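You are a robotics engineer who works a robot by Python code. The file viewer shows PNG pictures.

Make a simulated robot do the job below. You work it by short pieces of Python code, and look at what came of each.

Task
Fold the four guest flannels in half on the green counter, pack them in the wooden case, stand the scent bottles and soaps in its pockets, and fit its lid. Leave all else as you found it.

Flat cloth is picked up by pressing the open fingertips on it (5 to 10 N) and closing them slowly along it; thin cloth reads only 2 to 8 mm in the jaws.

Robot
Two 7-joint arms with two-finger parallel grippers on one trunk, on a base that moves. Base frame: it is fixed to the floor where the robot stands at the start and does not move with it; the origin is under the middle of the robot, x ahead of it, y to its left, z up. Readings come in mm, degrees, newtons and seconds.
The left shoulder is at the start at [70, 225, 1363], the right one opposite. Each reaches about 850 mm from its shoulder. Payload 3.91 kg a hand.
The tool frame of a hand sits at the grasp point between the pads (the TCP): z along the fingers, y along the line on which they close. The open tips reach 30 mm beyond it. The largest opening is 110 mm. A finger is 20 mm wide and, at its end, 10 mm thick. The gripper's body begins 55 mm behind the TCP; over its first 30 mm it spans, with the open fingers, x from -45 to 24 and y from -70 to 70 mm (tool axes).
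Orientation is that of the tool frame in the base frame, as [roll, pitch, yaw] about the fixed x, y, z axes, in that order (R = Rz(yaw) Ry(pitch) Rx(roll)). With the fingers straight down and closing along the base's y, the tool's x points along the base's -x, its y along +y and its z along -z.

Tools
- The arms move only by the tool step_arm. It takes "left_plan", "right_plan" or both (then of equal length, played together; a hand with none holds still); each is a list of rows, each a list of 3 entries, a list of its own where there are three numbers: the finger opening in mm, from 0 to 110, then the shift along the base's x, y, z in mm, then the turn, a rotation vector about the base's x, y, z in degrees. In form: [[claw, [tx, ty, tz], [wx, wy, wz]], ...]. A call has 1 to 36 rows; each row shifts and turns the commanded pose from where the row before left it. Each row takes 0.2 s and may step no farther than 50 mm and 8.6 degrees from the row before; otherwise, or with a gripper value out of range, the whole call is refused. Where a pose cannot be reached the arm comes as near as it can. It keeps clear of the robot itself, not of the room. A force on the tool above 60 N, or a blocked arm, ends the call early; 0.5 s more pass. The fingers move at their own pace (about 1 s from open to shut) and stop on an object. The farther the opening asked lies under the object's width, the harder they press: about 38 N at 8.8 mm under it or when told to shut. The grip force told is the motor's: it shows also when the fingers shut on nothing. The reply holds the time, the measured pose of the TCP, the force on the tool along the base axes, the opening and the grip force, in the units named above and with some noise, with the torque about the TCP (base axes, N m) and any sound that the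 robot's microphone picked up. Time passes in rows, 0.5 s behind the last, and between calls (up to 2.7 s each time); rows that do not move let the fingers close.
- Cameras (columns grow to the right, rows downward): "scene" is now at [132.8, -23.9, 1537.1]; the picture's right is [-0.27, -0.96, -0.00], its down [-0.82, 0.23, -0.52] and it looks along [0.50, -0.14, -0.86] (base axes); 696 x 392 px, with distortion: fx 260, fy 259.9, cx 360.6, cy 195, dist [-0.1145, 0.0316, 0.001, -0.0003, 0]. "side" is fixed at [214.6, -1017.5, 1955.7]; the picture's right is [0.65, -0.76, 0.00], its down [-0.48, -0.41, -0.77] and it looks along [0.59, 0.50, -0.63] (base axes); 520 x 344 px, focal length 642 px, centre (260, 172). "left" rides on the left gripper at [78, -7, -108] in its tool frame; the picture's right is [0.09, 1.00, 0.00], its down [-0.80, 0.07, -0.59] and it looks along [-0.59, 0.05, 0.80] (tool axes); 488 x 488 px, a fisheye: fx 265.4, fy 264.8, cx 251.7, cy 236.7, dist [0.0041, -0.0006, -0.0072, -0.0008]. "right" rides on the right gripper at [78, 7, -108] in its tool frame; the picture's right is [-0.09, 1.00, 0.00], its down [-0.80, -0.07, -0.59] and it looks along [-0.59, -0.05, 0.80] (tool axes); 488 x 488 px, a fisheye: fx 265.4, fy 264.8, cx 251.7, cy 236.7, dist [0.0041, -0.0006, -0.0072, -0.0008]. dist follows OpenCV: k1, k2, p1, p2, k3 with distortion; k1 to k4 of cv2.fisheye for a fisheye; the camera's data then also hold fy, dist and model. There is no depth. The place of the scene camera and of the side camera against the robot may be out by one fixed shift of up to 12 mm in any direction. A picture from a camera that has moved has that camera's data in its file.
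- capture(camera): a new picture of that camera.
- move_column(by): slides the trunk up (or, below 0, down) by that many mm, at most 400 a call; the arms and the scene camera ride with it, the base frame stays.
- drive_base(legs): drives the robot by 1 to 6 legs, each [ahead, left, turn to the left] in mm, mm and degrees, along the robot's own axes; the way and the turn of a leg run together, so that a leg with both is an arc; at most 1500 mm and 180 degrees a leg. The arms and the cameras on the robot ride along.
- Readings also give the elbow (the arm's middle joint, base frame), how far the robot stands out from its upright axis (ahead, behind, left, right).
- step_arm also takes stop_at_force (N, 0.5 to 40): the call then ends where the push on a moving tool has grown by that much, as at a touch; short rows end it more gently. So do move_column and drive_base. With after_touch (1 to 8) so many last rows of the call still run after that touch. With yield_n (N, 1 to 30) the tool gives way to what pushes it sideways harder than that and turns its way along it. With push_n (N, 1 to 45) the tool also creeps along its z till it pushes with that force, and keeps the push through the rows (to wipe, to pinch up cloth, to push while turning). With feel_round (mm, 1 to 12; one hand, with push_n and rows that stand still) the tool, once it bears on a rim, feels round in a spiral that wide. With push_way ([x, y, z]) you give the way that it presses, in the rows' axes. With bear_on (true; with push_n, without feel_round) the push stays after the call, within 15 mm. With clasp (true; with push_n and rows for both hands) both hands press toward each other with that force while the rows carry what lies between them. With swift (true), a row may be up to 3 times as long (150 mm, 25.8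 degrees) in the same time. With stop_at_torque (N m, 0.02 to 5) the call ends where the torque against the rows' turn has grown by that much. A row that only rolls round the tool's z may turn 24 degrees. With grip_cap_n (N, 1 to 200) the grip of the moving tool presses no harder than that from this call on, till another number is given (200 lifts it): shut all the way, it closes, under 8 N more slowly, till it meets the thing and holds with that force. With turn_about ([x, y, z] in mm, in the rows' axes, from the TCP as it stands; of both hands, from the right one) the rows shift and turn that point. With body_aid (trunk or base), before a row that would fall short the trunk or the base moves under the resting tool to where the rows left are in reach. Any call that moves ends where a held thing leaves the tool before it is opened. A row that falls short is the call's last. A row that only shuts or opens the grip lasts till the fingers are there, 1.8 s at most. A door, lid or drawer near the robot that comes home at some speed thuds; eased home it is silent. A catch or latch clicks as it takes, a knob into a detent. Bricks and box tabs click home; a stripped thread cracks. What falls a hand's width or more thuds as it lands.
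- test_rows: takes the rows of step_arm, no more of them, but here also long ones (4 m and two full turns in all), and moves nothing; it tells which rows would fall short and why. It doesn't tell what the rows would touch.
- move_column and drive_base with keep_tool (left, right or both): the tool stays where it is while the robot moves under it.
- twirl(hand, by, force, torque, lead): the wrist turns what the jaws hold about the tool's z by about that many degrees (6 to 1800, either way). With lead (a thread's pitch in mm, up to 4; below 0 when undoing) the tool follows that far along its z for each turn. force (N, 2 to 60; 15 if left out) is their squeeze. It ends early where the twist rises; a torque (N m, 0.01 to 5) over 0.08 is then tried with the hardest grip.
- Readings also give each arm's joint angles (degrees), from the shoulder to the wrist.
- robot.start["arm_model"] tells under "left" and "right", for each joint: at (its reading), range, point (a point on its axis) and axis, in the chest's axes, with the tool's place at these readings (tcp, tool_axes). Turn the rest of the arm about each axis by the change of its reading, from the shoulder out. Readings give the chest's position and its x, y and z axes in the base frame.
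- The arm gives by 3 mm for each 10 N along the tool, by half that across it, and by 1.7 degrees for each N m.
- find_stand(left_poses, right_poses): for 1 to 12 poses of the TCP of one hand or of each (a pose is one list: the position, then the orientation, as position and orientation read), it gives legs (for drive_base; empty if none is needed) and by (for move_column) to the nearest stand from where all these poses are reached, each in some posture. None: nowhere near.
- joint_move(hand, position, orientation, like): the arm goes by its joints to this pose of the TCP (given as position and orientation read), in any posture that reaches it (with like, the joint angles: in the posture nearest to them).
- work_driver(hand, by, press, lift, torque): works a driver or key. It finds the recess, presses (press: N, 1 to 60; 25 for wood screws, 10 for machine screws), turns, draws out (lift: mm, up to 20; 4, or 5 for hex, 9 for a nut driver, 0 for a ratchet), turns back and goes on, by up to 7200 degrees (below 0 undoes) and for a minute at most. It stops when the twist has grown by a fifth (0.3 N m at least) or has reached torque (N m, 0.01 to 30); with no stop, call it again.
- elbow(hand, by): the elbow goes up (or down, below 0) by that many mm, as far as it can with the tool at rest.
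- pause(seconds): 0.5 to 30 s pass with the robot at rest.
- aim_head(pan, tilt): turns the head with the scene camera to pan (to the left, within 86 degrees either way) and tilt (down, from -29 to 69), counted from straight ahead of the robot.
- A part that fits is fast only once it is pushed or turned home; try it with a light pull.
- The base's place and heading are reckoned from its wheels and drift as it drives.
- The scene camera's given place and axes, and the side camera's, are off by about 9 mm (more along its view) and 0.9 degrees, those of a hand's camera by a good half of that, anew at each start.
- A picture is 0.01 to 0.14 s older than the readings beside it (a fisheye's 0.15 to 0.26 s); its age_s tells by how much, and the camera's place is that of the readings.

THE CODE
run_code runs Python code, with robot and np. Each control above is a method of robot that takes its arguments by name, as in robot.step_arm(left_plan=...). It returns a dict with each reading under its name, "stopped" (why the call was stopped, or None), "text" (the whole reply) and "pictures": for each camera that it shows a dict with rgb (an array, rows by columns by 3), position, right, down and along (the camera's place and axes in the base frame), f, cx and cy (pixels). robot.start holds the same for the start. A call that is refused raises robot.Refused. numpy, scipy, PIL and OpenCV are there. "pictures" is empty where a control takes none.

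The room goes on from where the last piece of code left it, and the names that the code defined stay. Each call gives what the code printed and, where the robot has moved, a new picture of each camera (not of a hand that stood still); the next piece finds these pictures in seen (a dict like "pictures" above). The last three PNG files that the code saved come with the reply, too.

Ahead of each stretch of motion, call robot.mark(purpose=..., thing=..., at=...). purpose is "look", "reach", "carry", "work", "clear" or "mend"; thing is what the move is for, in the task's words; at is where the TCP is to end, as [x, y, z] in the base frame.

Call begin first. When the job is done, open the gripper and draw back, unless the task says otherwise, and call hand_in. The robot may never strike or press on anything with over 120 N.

Request:
begin()

```text
The code runs in /workdir/runs/start0.
time_s: 0.0
left_position: [423.4, 131.1, 940.5]
left_orientation: [179.9, 0.0, 180.0]
left_contact_force: [0.0, 0.0, 0.0]
left_torque: [0.0, 0.0, 0.0]
left_gripper_width: 110.0
left_grip_force: 0.1
left_joint angles: [-2.2, -8.0, -3.5, 105.2, -32.0, -105.5, 34.1]
left_elbow: [78.0, 182.0, 1065.0]
right_position: [376.3, -235.9, 1004.0]
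right_orientation: [-180.0, 0.0, 179.9]
right_contact_force: [0.0, 0.0, 0.0]
right_torque: [0.0, 0.0, 0.0]
right_gripper_width: 110.0
right_grip_force: 0.2
right_joint angles: [89.9, 59.1, -109.6, 120.0, -72.8, -9.8, 149.5]
right_elbow: [240.0, -473.0, 1356.0]
trunk travel left (down, up): [-858.0, 82.0]
robot x, y, heading: [0.4, 1.6, -0.0]
stands out: [480.0, 260.0, 290.0, 550.0]
chest position: [4.3, -1.5, 1362.6]
chest axes: [[1.0, 0.0, -0.0032], [0.0, 1.0, 0.0011], [0.0032, -0.0011, 1.0]]
head pan, tilt: [-15.9, 58.7]
at 0 s; pictures: scene, right, left, side
```

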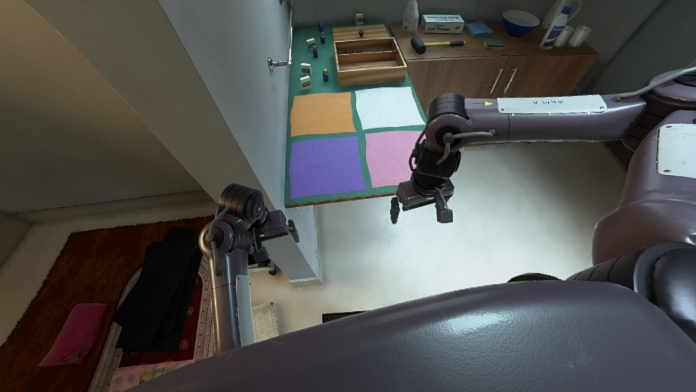

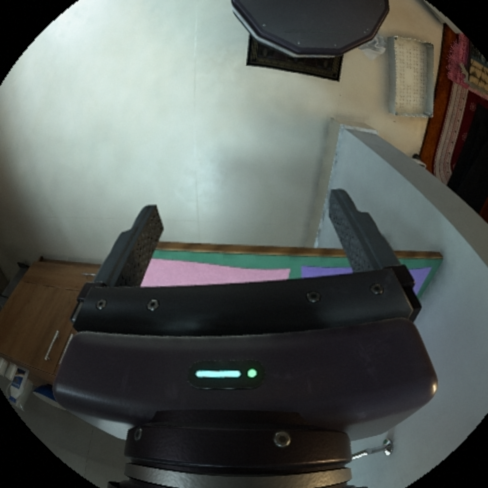

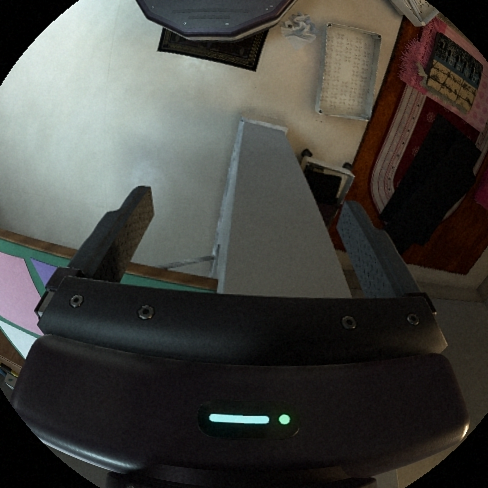

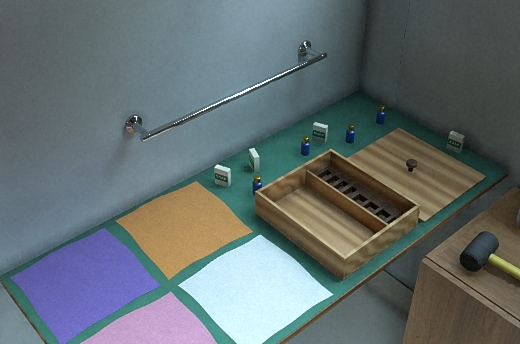

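```python
import numpy as np, cv2, json
from PIL import Image
S=robot.start
print(S.keys())
for k,v in S['pictures'].items():
    print(k,{a:(b if a!='rgb' else b.shape) for a,b in v.items()})
print(S['arm_model'])
print(S['text'])
def save(rgb,name,box=None,scale=3):
    im=Image.fromarray(np.asarray(rgb).astype(np.uint8))
    if box: im=im.crop(box)
    im=im.resize((int(im.width*scale),int(im.height*scale)),Image.BICUBIC)
    im.save(name)
save(S['pictures']['scene']['rgb'],'a.png',(260,0,520,220),5)
save(S['pictures']['side']['rgb'],'b.png',None,3)
```

```text
dict_keys(['stopped', 'text', 'time_s', 'left_position', 'left_orientation', 'left_contact_force', 'left_torque', 'left_gripper_width', 'left_grip_force', 'left_joint angles', 'left_elbow', 'right_position', 'right_orientation', 'right_contact_force', 'right_torque', 'right_gripper_width', 'right_grip_force', 'right_joint angles', 'right_elbow', 'trunk travel left (down, up)', 'robot x, y, heading', 'stands out', 'chest position', 'chest axes', 'head pan, tilt', 'pictures', 'arm_model'])
scene {'position': array([ 132.8,  -23.9, 1537.1]), 'right': array([-2.743e-01, -9.617e-01, -2.000e-04]), 'down': array([-0.8229,  0.2348, -0.5174]), 'along': array([ 0.4976, -0.1417, -0.8558]), 'f': 260.0, 'cx': 360.6, 'cy': 195.0, 'fy': 259.9, 'dist': array([-0.1145,  0.0316,  0.001 , -0.0003,  0.    ]), 'model': 'radial', 'age_s': 0.11, 'rgb': (392, 696, 3)}
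right {'position': array([ 298.8, -229.3, 1112. ]), 'right': array([9.030e-02, 9.959e-01, 1.000e-04]), 'down': array([ 0.8011, -0.0728,  0.5942]), 'along': array([ 0.5917, -0.0535, -0.8043]), 'f': 265.4, 'cx': 251.7, 'cy': 236.7, 'fy': 264.8, 'dist': array([ 0.0041, -0.0006, -0.0072, -0.0008]), 'model': 'fisheye', 'age_s': 0.223, 'rgb': (488, 488, 3)}
left {'position': array([ 345.8,  124.2, 1048.4]), 'right': array([-8.610e-02,  9.963e-01,  4.000e-04]), 'down': array([0.801 , 0.069 , 0.5947]), 'along': array([ 0.5924,  0.0516, -0.804 ]), 'f': 265.4, 'cx': 251.7, 'cy': 236.7, 'fy': 264.8, 'dist': array([ 0.0041, -0.0006, -0.0072, -0.0008]), 'model': 'fisheye', 'age_s': 0.256, 'rgb': (488, 488, 3)}
side {'position': array([  214.6, -1017.5,  1955.7]), 'right': array([ 0.6461, -0.7632,  0.    ]), 'down': array([-0.4824, -0.4084, -0.7749]), 'along': array([ 0.5914,  0.5007, -0.6321]), 'f': 641.9, 'cx': 260.0, 'cy': 172.0, 'age_s': 0.094, 'rgb': (344, 520, 3)}
{'left': {'at': [-2.23, -8.02, -3.49, 105.19, -31.95, -105.53, 34.15], 'range': [[-66.0, 170.0], [-23.0, 147.0], [-147.0, 147.0], [2.0, 144.0], [-84.0, 84.0], [-115.0, 115.0], [-172.0, 172.0]], 'point': [[65.7, 156.5, 0.2], [65.7, 226.5, 0.2], [62.5, 213.8, -88.9], [75.0, 183.1, -297.2], [356.6, 174.0, -250.0], [416.3, 133.4, -229.5], [416.6, 133.3, -284.5]], 'axis': [[0.0, -1.0, 0.0011], [0.9994, 0.0, -0.0358], [0.0354, 0.1406, 0.9894], [-0.0559, -0.9882, 0.1425], [-0.2273, 0.1516, 0.962], [-0.562, -0.8272, -0.0025], [-0.0061, 0.0012, 1.0]], 'slides': [False, False, False, False, False, False, False], 'tcp': [417.4, 133.2, -419.5], 'tool_axes': [[-1.0, 0.0008, -0.0061], [0.0008, 1.0, -0.0012], [0.0061, -0.0012, -1.0]]}, 'right': {'at': [89.92, 59.12, -109.59, 119.98, -72.78, -9.83, 149.46], 'range': [[-66.0, 170.0], [-23.0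, 147.0], [-147.0, 147.0], [2.0, 144.0], [-84.0, 84.0], [-115.0, 115.0], [-172.0, 172.0]], 'point': [[65.7, -153.5, 0.6], [65.7, -223.5, 0.6], [111.9, -300.7, 0.8], [235.8, -471.3, -5.5], [379.5, -239.8, -91.6], [368.9, -233.4, -165.5], [369.2, -233.5, -220.5]], 'axis': [[0.0, -1.0, 0.0011], [0.0019, -0.0011, -1.0], [0.5132, -0.8582, 0.0019], [0.286, 0.1731, 0.9425], [0.8489, -0.5019, -0.1654], [0.5092, 0.8607, 0.0016], [0.0055, -0.0014, -1.0]], 'slides': [False, False, False, False, False, False, False], 'tcp': [369.9, -233.7, -355.5], 'tool_axes': [[-1.0, 0.0011, -0.0055], [0.0011, 1.0, -0.0014], [0.0055, -0.0014, -1.0]]}}
time_s: 0.0
left_position: [423.4, 131.1, 940.5]
left_orientation: [179.9, 0.0, 180.0]
left_contact_force: [0.0, 0.0, 0.0]
left_torque: [0.0, 0.0, 0.0]
left_gripper_width: 110.0
left_grip_force: 0.1
left_joint angles: [-2.2, -8.0, -3.5, 105.2, -32.0, -105.5, 34.1]
left_elbow: [78.0, 182.0, 1065.0]
right_position: [376.3, -235.9, 1004.0]
right_orientation: [-180.0, 0.0, 179.9]
right_contact_force: [0.0, 0.0, 0.0]
right_torque: [0.0, 0.0, 0.0]
right_gripper_width: 110.0
right_grip_force: 0.2
right_joint angles: [89.9, 59.1, -109.6, 120.0, -72.8, -9.8, 149.5]
right_elbow: [240.0, -473.0, 1356.0]
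trunk travel left (down, up): [-858.0, 82.0]
robot x, y, heading: [0.4, 1.6, -0.0]
stands out: [480.0, 260.0, 290.0, 550.0]
chest position: [4.3, -1.5, 1362.6]
chest axes: [[1.0, 0.0, -0.0032], [0.0, 1.0, 0.0011], [0.0032, -0.0011, 1.0]]
head pan, tilt: [-15.9, 58.7]
at 0 s; pictures: a.png, b.png
```

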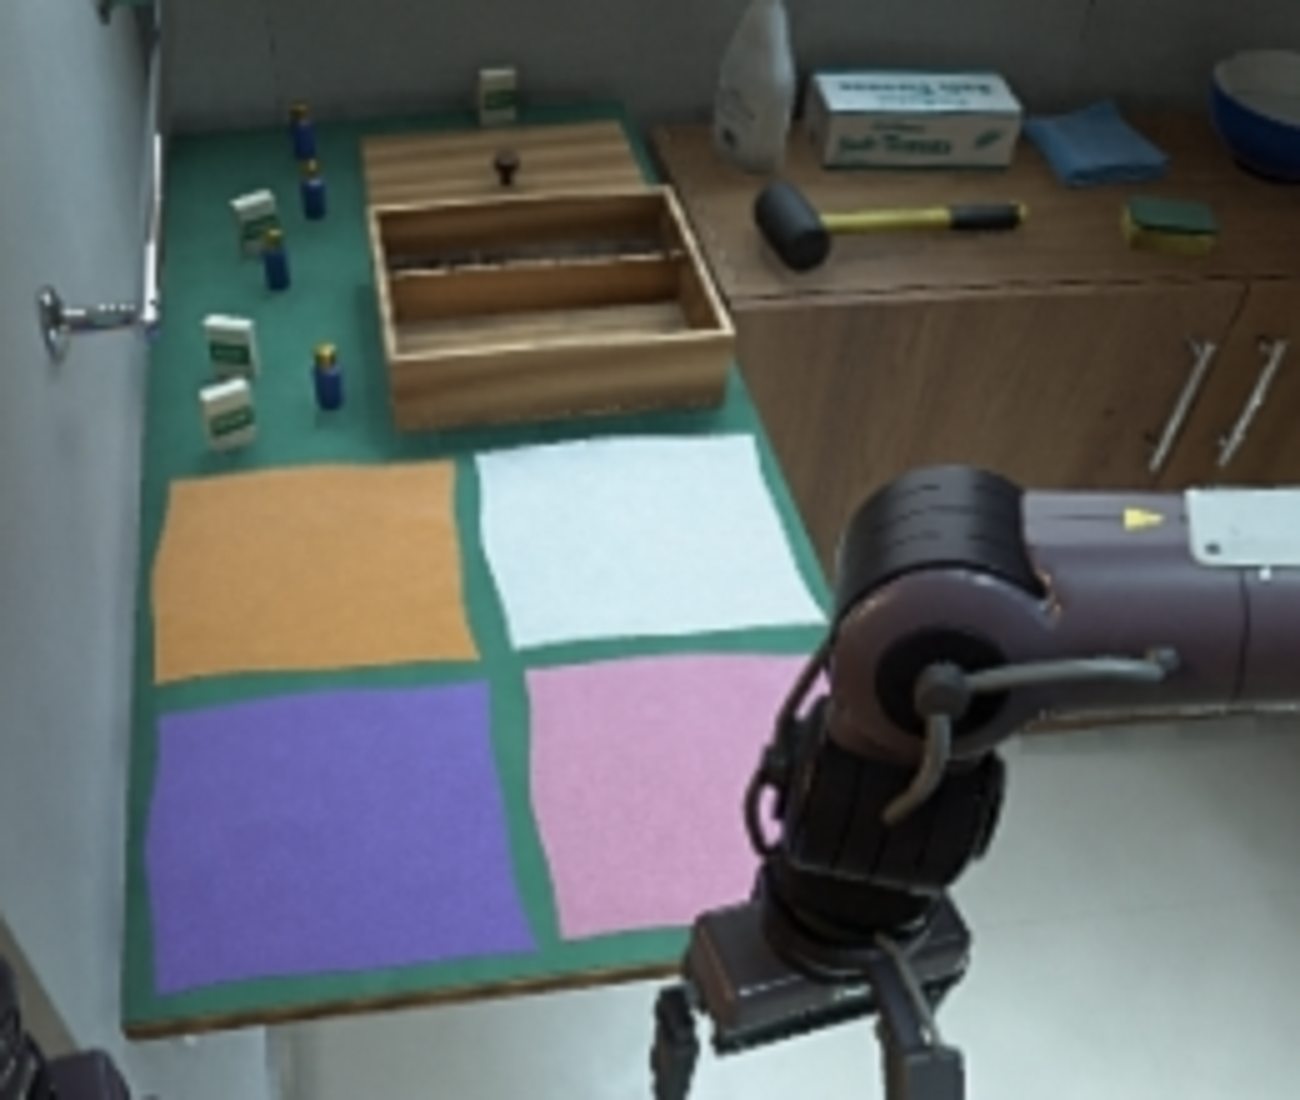

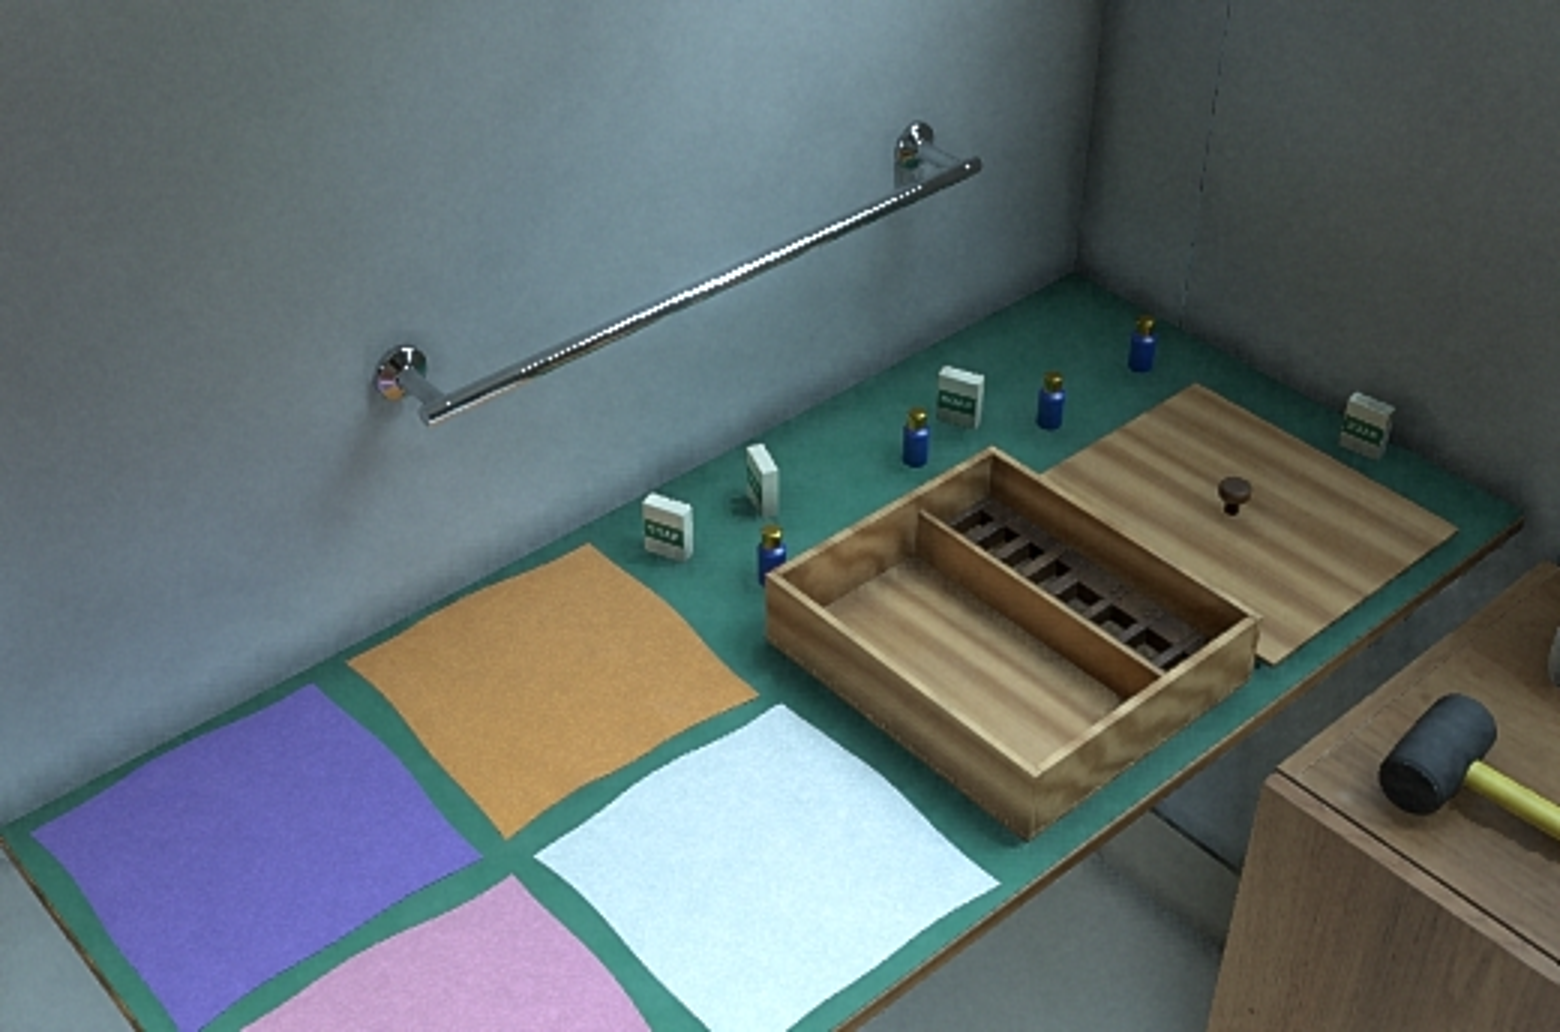

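```python
from scipy.spatial.transform import Rotation as Rot
from scipy.optimize import least_squares
def Kmat(p): return np.array([[p['f'],0,p['cx']],[0,p.get('fy',p['f']),p['cy']],[0,0,1.]])
def Rcam(p): return np.array([p['right'],p['down'],p['along']],float)
def ray(p,uv):
    uv=np.array(uv,float).reshape(-1,1,2)
    m=p.get('model')
    if m=='fisheye': n=cv2.fisheye.undistortPoints(uv,Kmat(p),np.array(p['dist'],float)).reshape(-1,2)
    elif m=='radial': n=cv2.undistortPointsIter(uv,Kmat(p),np.array(p['dist'],float),None,None,(cv2.TERM_CRITERIA_COUNT|cv2.TERM_CRITERIA_EPS,100,1e-9)).reshape(-1,2)
    else: n=(uv.reshape(-1,2)-[p['cx'],p['cy']])/p['f']
    d=np.c_[n,np.ones(len(n))]@Rcam(p)
    d/=np.linalg.norm(d,axis=1)[:,None]
    return d if len(d)>1 else d[0]
def proj(p,X):
    X=np.array(X,float).reshape(-1,3)
    c=(X-p['position'])@Rcam(p).T
    m=p.get('model')
    if m=='fisheye':
        r=np.hypot(c[:,0],c[:,1])+1e-12; th=np.arctan2(r,c[:,2]); k=p['dist']
        td=th*(1+k[0]*th**2+k[1]*th**4+k[2]*th**6+k[3]*th**8)
        uv=np.c_[p['f']*td*c[:,0]/r+p['cx'],p['fy']*td*c[:,1]/r+p['cy']]
    elif m=='radial':
        x=c[:,0]/c[:,2];y=c[:,1]/c[:,2];k1,k2,p1,p2,k3=p['dist'];r2=x*x+y*y
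        g=1+k1*r2+k2*r2**2+k3*r2**3
        uv=np.c_[p['f']*(x*g+2*p1*x*y+p2*(r2+2*x*x))+p['cx'],p['fy']*(y*g+p1*(r2+2*y*y)+2*p2*x*y)+p['cy']]
    else: uv=c[:,:2]/c[:,2:]*p['f']+[p['cx'],p['cy']]
    return uv if len(uv)>1 else uv[0]
def onz(p,uv,z):
    d=np.atleast_2d(ray(p,uv)); t=(z-p['position'][2])/d[:,2]
    X=p['position']+d*t[:,None]
    return X if len(X)>1 else X[0]
def tri(obs):
    A=np.zeros((3,3));b=np.zeros(3)
    for p,uv in obs:
        d=ray(p,uv);M=np.eye(3)-np.outer(d,d);A+=M;b+=M@p['position']
    X=np.linalg.solve(A,b)
    return X,[round(float(np.linalg.norm(np.cross(X-p['position'],ray(p,uv)))),1) for p,uv in obs]
np.set_printoptions(precision=1,suppress=True,linewidth=160)
sc0=S['pictures']['scene'];sd0=S['pictures']['side']
A=lambda x,y:(260+(x+.5)/5-.5,(y+.5)/5-.5)
B=lambda x,y:((x+.5)/3-.5,(y+.5)/3-.5)
pts={'purple NL':((157,995),(32,833)),'purple FL':((160,716),(313,683)),'purple FR':((487,680),(483,857)),
'orange NL':((156,684),(347,661)),'orange FL':((171,481),(587,543)),'orange FR':((454,461),(760,695)),'orange NR':((478,659),(507,839)),
'white NL':((514,649),(533,856)),'white FL':((475,454),(781,704)),'white FR':((754,435),(1001,884)),'pink FL':((526,670),(513,874)),
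'case NL top':((388,358),(766,576)),'case NR top':((734,332),(1036,777)),'case FR top':((668,186),(1260,618)),'case FL top':((370,207),(993,448)),
'lid FL':((361,138),(1197,383)),'lid FR':((619,121),(1458,529)),'knob':((506,158),(1234,489)),
'counter NL':((124,1028),(0,828)),'counter FR':((625,102),(1524,515)),'counter FL':((170,133),(1078,272)),
'b1 top':((325,350),(771,531)),'b2 top':((273,233),(917,412)),'b3 top':((311,166),(1053,377)),'b4top':((299,107),(1145,320)),
's1 top':((224,385),(668,500)),'s2 top':((228,321),(762,458)),'s3 top':((253,197),(961,373)),'s4 top':((497,72),(1371,401)),
'rail near':((150,322),(430,417)),'cab corner':((728,300),(1277,772))}
for k,(a,b) in pts.items():
    print(k,*tri([(sc0,A(*a)),(sd0,B(*b))]))
```

```text
purple NL [604.4  78.3 814.8] [2.4, 2.4]
purple FL [853.5  44.6 811. ] [4.3, 4.3]
purple FR [ 818.2 -203.8  809. ] [2.1, 2.1]
orange NL [889.4  43.6 810.2] [5.0, 5.0]
orange FL [1137.9   -0.1  807. ] [5.1, 5.1]
orange FR [1094.3 -248.7  803.2] [3.7, 3.7]
orange NR [ 843.7 -203.4  807.2] [2.3, 2.3]
white NL [ 843.8 -232.8  809.5] [2.0, 2.0]
white FL [1097.7 -269.2  803.6] [3.3, 3.3]
white FR [1058.4 -523.2  803. ] [3.1, 3.1]
pink FL [ 820.1 -235.1  810.1] [2.8, 2.8]
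case NL top [1151.4 -207.4  877.5] [2.4, 2.4]
case NR top [1109.2 -513.8  876.3] [1.5, 1.5]
case FR top [1383.1 -552.4  871.8] [1.8, 1.8]
case FL top [1425.  -249.8  873.9] [4.7, 4.7]
lid FL [1726.4 -298.3  805. ] [6.4, 6.4]
lid FR [1681.  -605.3  804.7] [4.8, 4.8]
knob [1562.4 -430.6  835.5] [4.2, 4.2]
counter NL [590.4 103.9 811.1] [4.4, 4.4]
counter FR [1756.9 -639.9  791.9] [5.4, 5.4]
counter FL [1834.6  -82.3  797.7] [8.4, 8.4]
b1 top [1212.8 -160.3  859.6] [5.2, 5.2]
b2 top [1440.7 -150.7  857. ] [6.9, 6.9]
b3 top [1578.8 -215.1  852.6] [7.5, 7.5]
b4top [1727.3 -229.   851. ] [7.5, 7.5]
s1 top [1182.5  -63.8  862.9] [5.7, 5.7]
s2 top [1290.4  -83.2  857.8] [5.3, 5.3]
s3 top [1522.5 -143.5  855.9] [6.8, 6.8]
s4 top [1750.  -472.   849.9] [6.6, 6.6]
rail near [ 969.5  -16.  1055. ] [3.5, 3.5]
cab corner [1335.8 -613.9  764.3] [3.1, 3.1]
at 0 s; pictures: none, as the robot has not moved
```

```python
save(S['pictures']['left']['rgb'],'a.png',None,2.5)
save(S['pictures']['right']['rgb'],'b.png',None,2.5)
g=(255*(sc0['rgb']/255.)**0.6)
save(g,'c.png',None,2.3)
print([m for m in dir(robot) if not m.startswith('_')])
```

```text
['Refused', 'start']
at 0 s; pictures: a.png, b.png, c.png
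```

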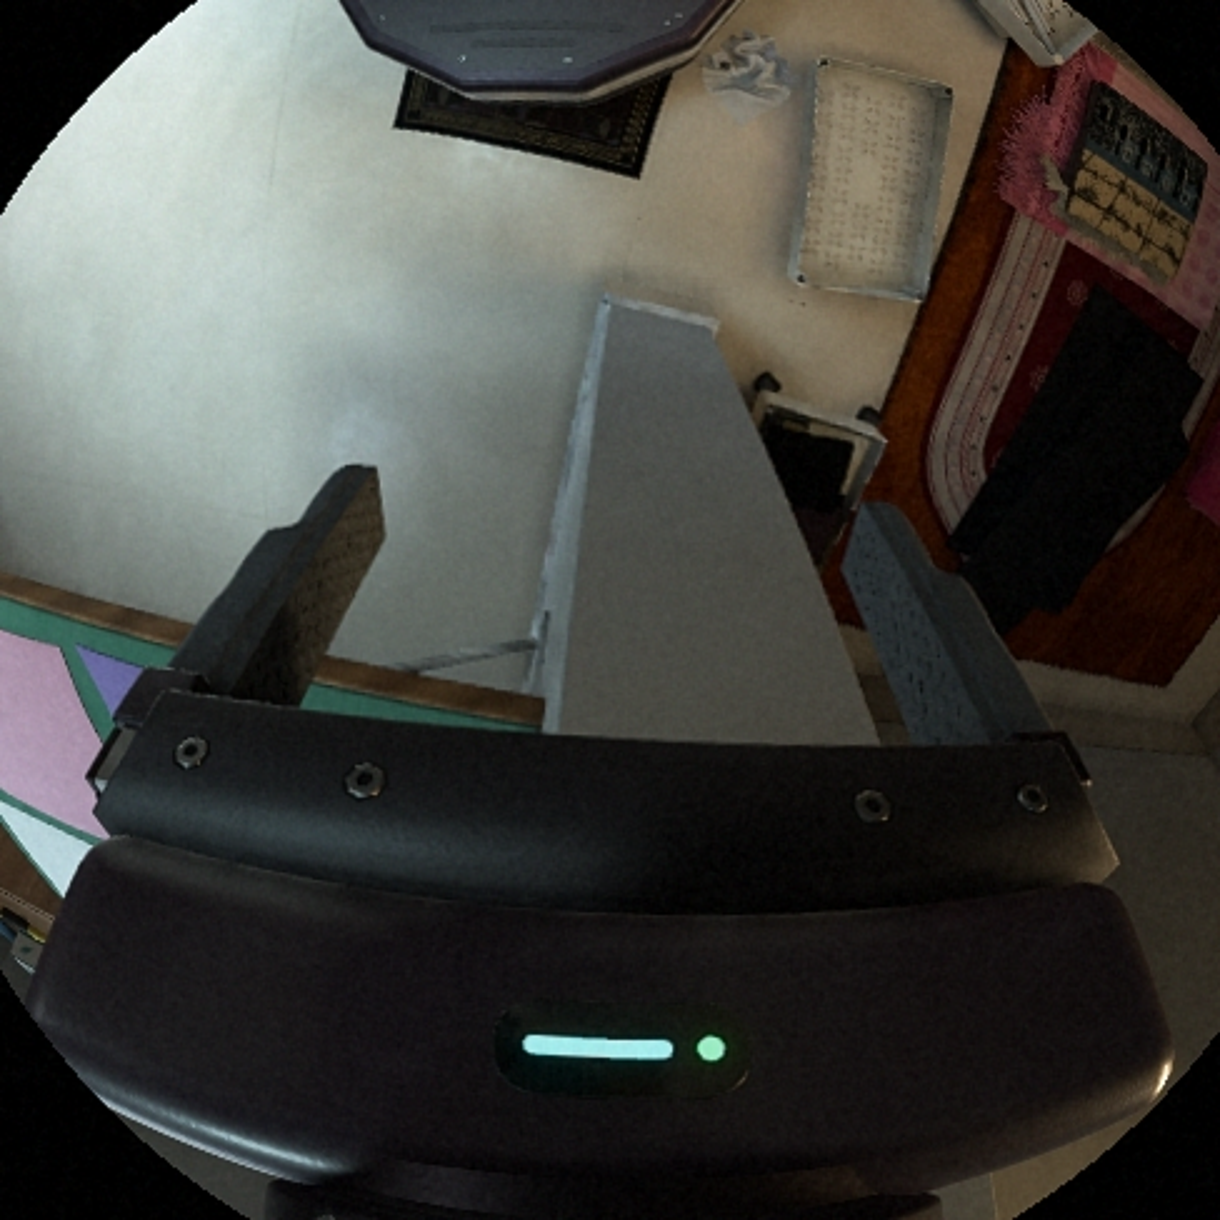

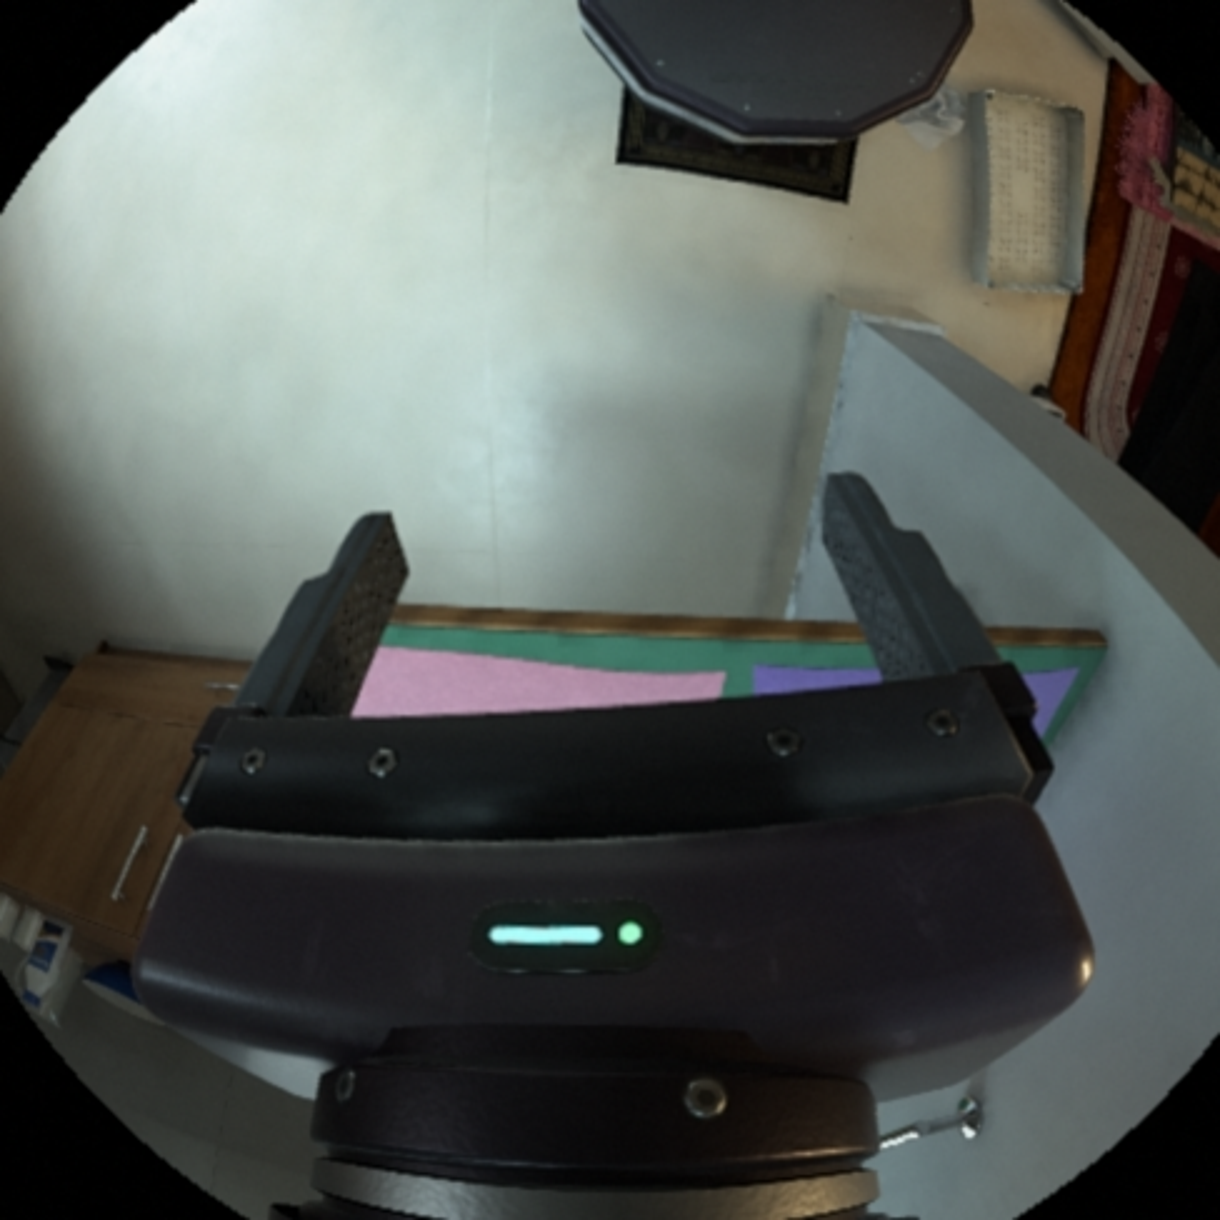

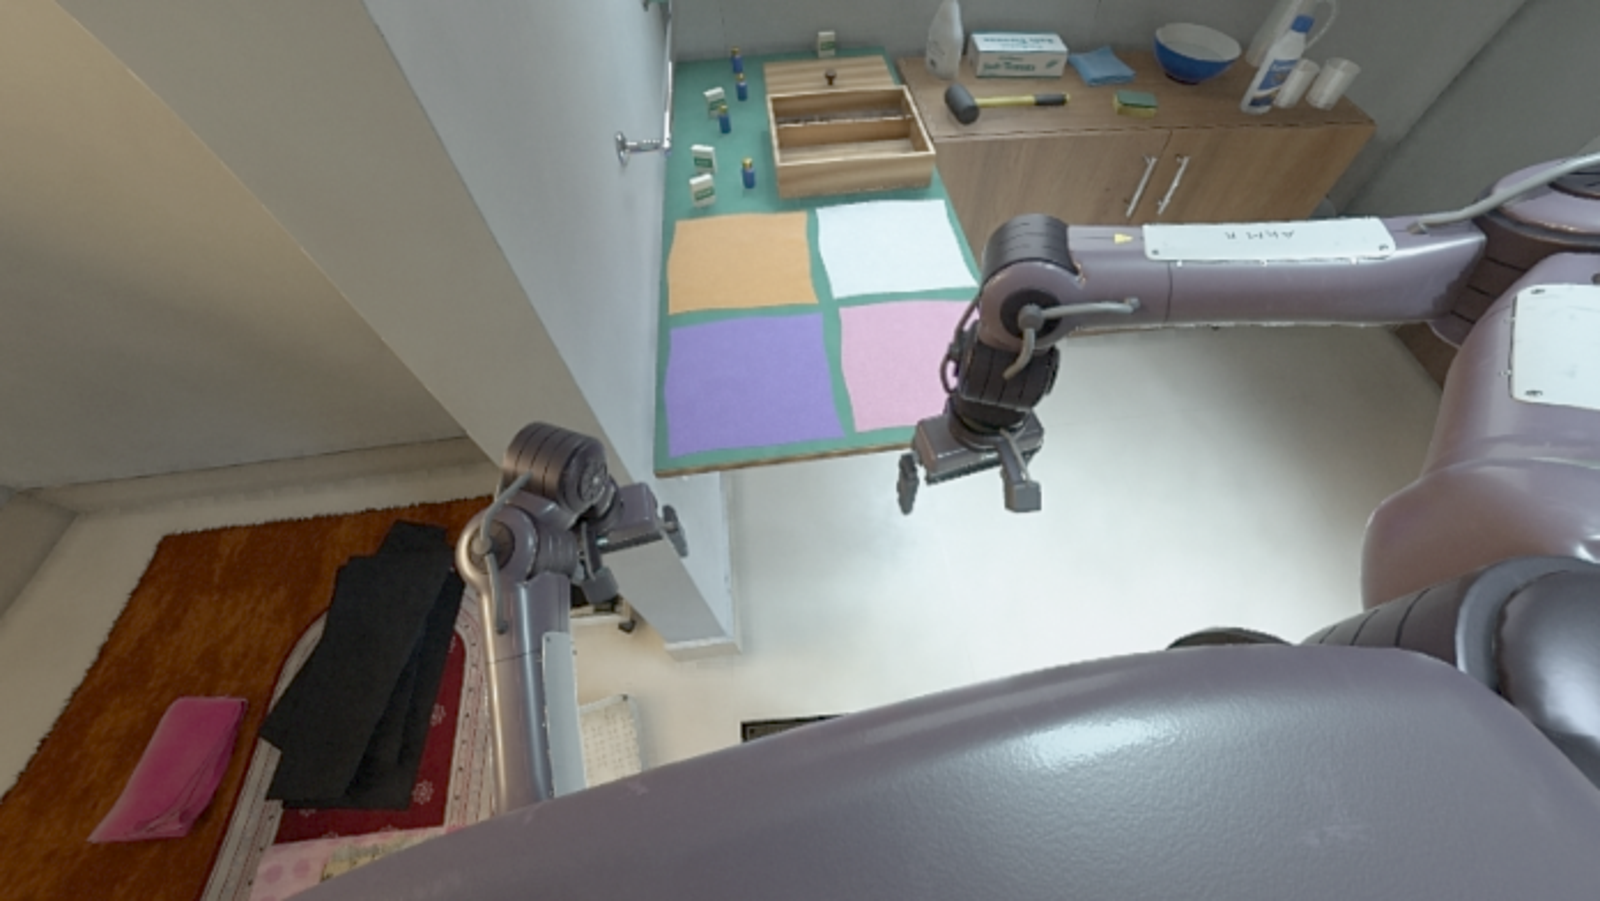

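```python
L0=S['pictures']['left'];R0=S['pictures']['right']
C=lambda x,y,s:((x+.5)/s-.5,(y+.5)/s-.5)
print('wall foot',onz(L0,C(603,296,2.5),0),onz(L0,C(718,322,2.5),0),onz(sc0,C(740,652,2.3),0),onz(sc0,C(668,660,2.3),0))
print('cab foot',onz(R0,C(103,645,2.5),0),onz(R0,C(250,662,2.5),0))
print('cab top',onz(sc0,C(1375,125,2.3),765),onz(sc0,C(935,140,2.3),765))
print('counter NL',tri([(R0,C(1107,645,2.5)),(sc0,A(124,1024))]),tri([(R0,C(1107,645,2.5)),(L0,C(545,722,2.5))]))
print('pink NL',tri([(R0,C(726,672,2.5)),(sc0,A(562,940))]),tri([(R0,C(726,672,2.5)),(L0,C(60,645,2.5))]))
print('purple NR',tri([(R0,C(752,666,2.5)),(sc0,A(539,948))]),tri([(R0,C(752,666,2.5)),(L0,C(76,643,2.5))]))
def top(p,z,x0,x1,y0,y1,res=1.0,grid=100,T=None):
    # top view: x up, y left
    xs=np.arange(x1,x0,-res);ys=np.arange(y1,y0,-res)
    X,Y=np.meshgrid(xs,ys,indexing='ij')
    P=np.c_[X.ravel(),Y.ravel(),np.full(X.size,z)]
    if T is not None: P=T(P)
    uv=proj(p,P).reshape(X.shape+(2,)).astype(np.float32)
    beh=((P-p['position'])@p['along']<=0).reshape(X.shape)
    im=cv2.remap(np.asarray(p['rgb']).astype(np.uint8),uv[...,0],uv[...,1],cv2.INTER_CUBIC)
    im[beh]=0
    if grid:
        ov=im.copy()
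        for x in np.arange(np.ceil(x0/grid)*grid,x1,grid):
            r=int(round((x1-x)/res));cv2.line(ov,(0,r),(im.shape[1],r),(255,255,0),1)
        for y in np.arange(np.ceil(y0/grid)*grid,y1,grid):
            c=int(round((y1-y)/res));cv2.line(ov,(c,0),(c,im.shape[0]),(255,255,0),1)
        im=cv2.addWeighted(ov,.3,im,.7,0)
        for x in np.arange(np.ceil(x0/grid)*grid,x1,grid):
            r=int(round((x1-x)/res));cv2.putText(im,str(int(x)),(2,r-2),0,.4,(255,0,0),1)
        for y in np.arange(np.ceil(y0/grid)*grid,y1,grid):
            c=int(round((y1-y)/res));cv2.putText(im,str(int(y)),(c+2,12),0,.4,(255,0,0),1)
    return im
a=top(sc0,808,450,1900,-750,200,1.2);b=top(sd0,808,450,1900,-750,200,1.2)
Image.fromarray(np.hstack([a,b])).save('a.png')
a=top(sc0,0,-300,1900,-2000,600,3,200);b=top(R0,0,-300,1900,-2000,600,3,200)
Image.fromarray(np.hstack([a,b])).save('b.png')
```

```text
wall foot [549.2 100.1   0. ] [574.1 284.4   0. ] [513.6 104.1   0. ] [541.5 284.5   0. ]
cab foot [ 1167.6 -1839.3     0. ] [ 1250.7 -1299.4     0. ]
cab top [ 1151.1 -1810.7   765. ] [1319.1 -614.5  765. ]
counter NL (array([596.8, 101. , 807.5]), [5.6, 5.6]) (array([605.8, 101.8, 810.3]), [3.4, 3.4])
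pink NL (array([ 574.6, -191.9,  817.1]), [6.6, 6.6]) (array([ 571.4, -197. ,  830.9]), [2.1, 2.1])
purple NR (array([ 574.9, -175.8,  813.3]), [6.3, 6.3]) (array([ 569.2, -181.4,  829.5]), [1.9, 1.9])
at 0 s; pictures: a.png, b.png
```

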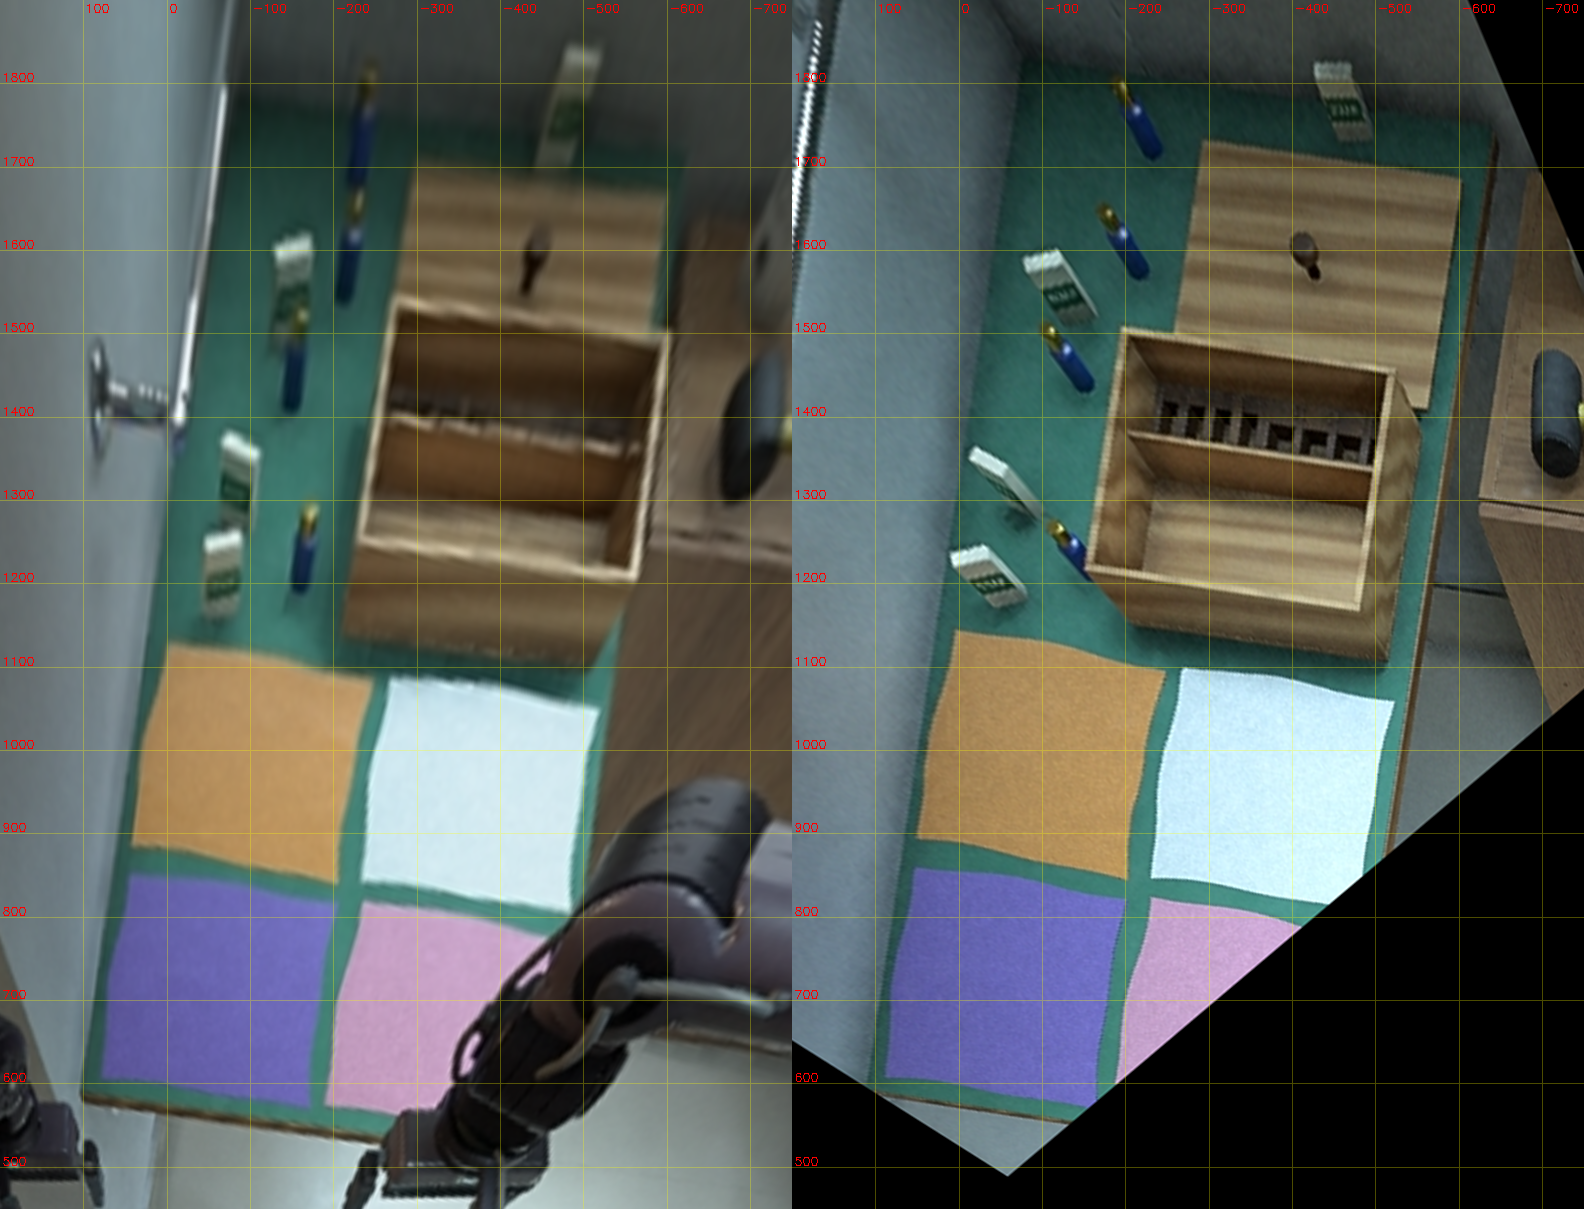

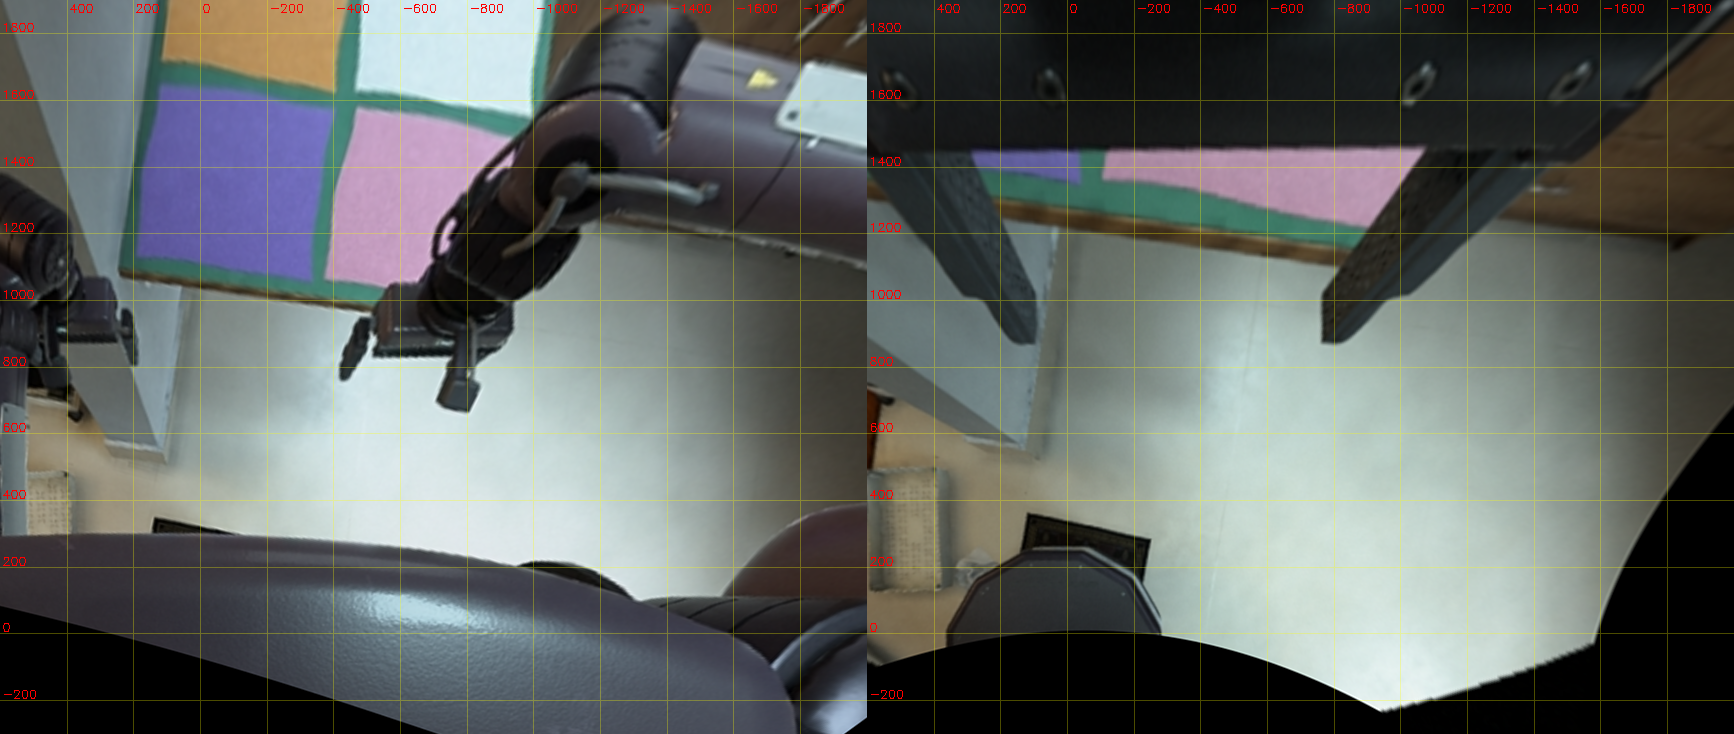

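```python
AM=S['arm_model']
def rotm(a,t):
    x,y,z=a;c=np.cos(t);s=np.sin(t);C_=1-c
    return np.array([[c+x*x*C_,x*y*C_-z*s,x*z*C_+y*s],[y*x*C_+z*s,c+y*y*C_,y*z*C_-x*s],[z*x*C_-y*s,z*y*C_+x*s,c+z*z*C_]])
ARM={}
for h in('left','right'):
    m=AM[h];ax=np.array(m['axis'],float);ax/=np.linalg.norm(ax,axis=1)[:,None]
    ARM[h]=dict(q0=np.array(m['at']),rng=np.array(m['range']),pt=np.array(m['point'],float),ax=ax,tcp=np.array(m['tcp'],float),R=Rot.from_matrix(np.array(m['tool_axes']).T).as_matrix())
def fk(h,q):
    m=ARM[h];R=np.eye(3);t=np.zeros(3);P=[];Ax=[]
    for i in range(7):
        P.append(R@m['pt'][i]+t);Ax.append(R@m['ax'][i])
        Ri=rotm(m['ax'][i],np.radians(q[i]-m['q0'][i]))
        t=t+R@(m['pt'][i]-Ri@m['pt'][i]);R=R@Ri
    return R@m['tcp']+t,R@m['R'],np.array(P),np.array(Ax)
def ik(h,p,Rt,q,qpref=None,it=60,gain=0.15):
    m=ARM[h];q=np.array(q,float);lo=m['rng'][:,0]+2;hi=m['rng'][:,1]-2
    for k in range(it):
        t,R,P,Ax=fk(h,q)
        e=np.r_[(p-t)/300,Rot.from_matrix(Rt@R.T).as_rotvec()]
        J=np.vstack([np.cross(Ax,t-P).T/300,Ax.T])
        w=np.ones(7)
        for _ in range(3):
            Jw=J*w;Ji=(Jw.T@np.linalg.inv(Jw@Jw.T+1e-4*np.eye(6)))*w[:,None]
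            dq=Ji@e
            if k<it-8:
                mid=(lo+hi)/2;half=(hi-lo)/2
                g=-((q-mid)/half)**3*0.6 if qpref is None else np.radians(qpref-q)
                dq=dq+(np.eye(7)-Ji@J)@(g*gain*w)
            n=np.abs(dq).max()
            if n>0.3:dq*=0.3/n
            qn=q+np.degrees(dq);bad=((qn<lo)|(qn>hi))&(w>0)
            if not bad.any():break
            w[bad]=0
        q=np.clip(qn,lo,hi)
    t,R,P,Ax=fk(h,q)
    return q,np.linalg.norm(p-t),np.degrees(np.linalg.norm(Rot.from_matrix(Rt@R.T).as_rotvec()))
for h in('left','right'):
    t,R,P,Ax=fk(h,np.zeros(7));print(h,t,'\n',P,'\n',Ax,'\n',R)
r=robot.find_stand(left_poses=[[1100,-60,840,180,0,81]],right_poses=[[1070,-240,840,180,0,81]]);print(r)
r=robot.test_rows(left_plan=[[60,[0,-200,0],[0,0,-90]]],right_plan=[[60,[0,-50,-60],[0,0,90]]]);print(r)
```

```text
left [  68.3  225.5 -849.9] 
 [[  65.7  156.5    0.2]
 [  65.7  226.5    0.2]
 [  66.   226.4  -89.9]
 [  86.6  226.2 -299.8]
 [  67.5  225.9 -584.8]
 [  67.8  225.8 -659.9]
 [  67.9  225.7 -714.9]] 
 [[ 0. -1.  0.]
 [ 1.  0.  0.]
 [-0.  0.  1.]
 [-0. -1.  0.]
 [ 1. -0.  0.]
 [-0. -1.  0.]
 [-0.  0.  1.]] 
 [[-1.  0.  0.]
 [ 0.  1. -0.]
 [-0. -0. -1.]]
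right [  68.3 -224.4 -849.3] 
 [[  65.7 -153.5    0.6]
 [  65.6 -223.5    0.7]
 [  65.9 -223.6  -89.3]
 [  86.6 -223.8 -299.2]
 [  67.5 -224.1 -584.3]
 [  67.7 -224.2 -659.3]
 [  67.9 -224.2 -714.3]] 
 [[ 0. -1.  0.]
 [-1. -0. -0.]
 [ 0. -0. -1.]
 [ 0. -1.  0.]
 [-1. -0. -0.]
 [ 0. -1.  0.]
 [ 0. -0. -1.]] 
 [[-1. -0.  0.]
 [-0.  1. -0.]
 [-0. -0. -1.]]
{'stopped': None, 'text': 'legs: [[525.0, -225.0, 0.0]]\nby: -300.0', 'legs': [[525.0, -225.0, 0.0]], 'by': -300.0, 'pictures': {}}
{'stopped': None, 'text': "left hand would fall short: row 1 (row 1: the arm would meet the robot's body; short by 198.0 mm and 89.0 degrees; another posture of the arm reaches the last pose; with body_aid the robot looks for a place from which the rows are in reach)", 'left hand would fall short': "row 1 (row 1: the arm would meet the robot's body; short by 198.0 mm and 89.0 degrees; another posture of the arm reaches the last pose; with body_aid the robot looks for a place from which the rows are in reach)", 'pictures': {}}
at 0 s; pictures: scene, side
```

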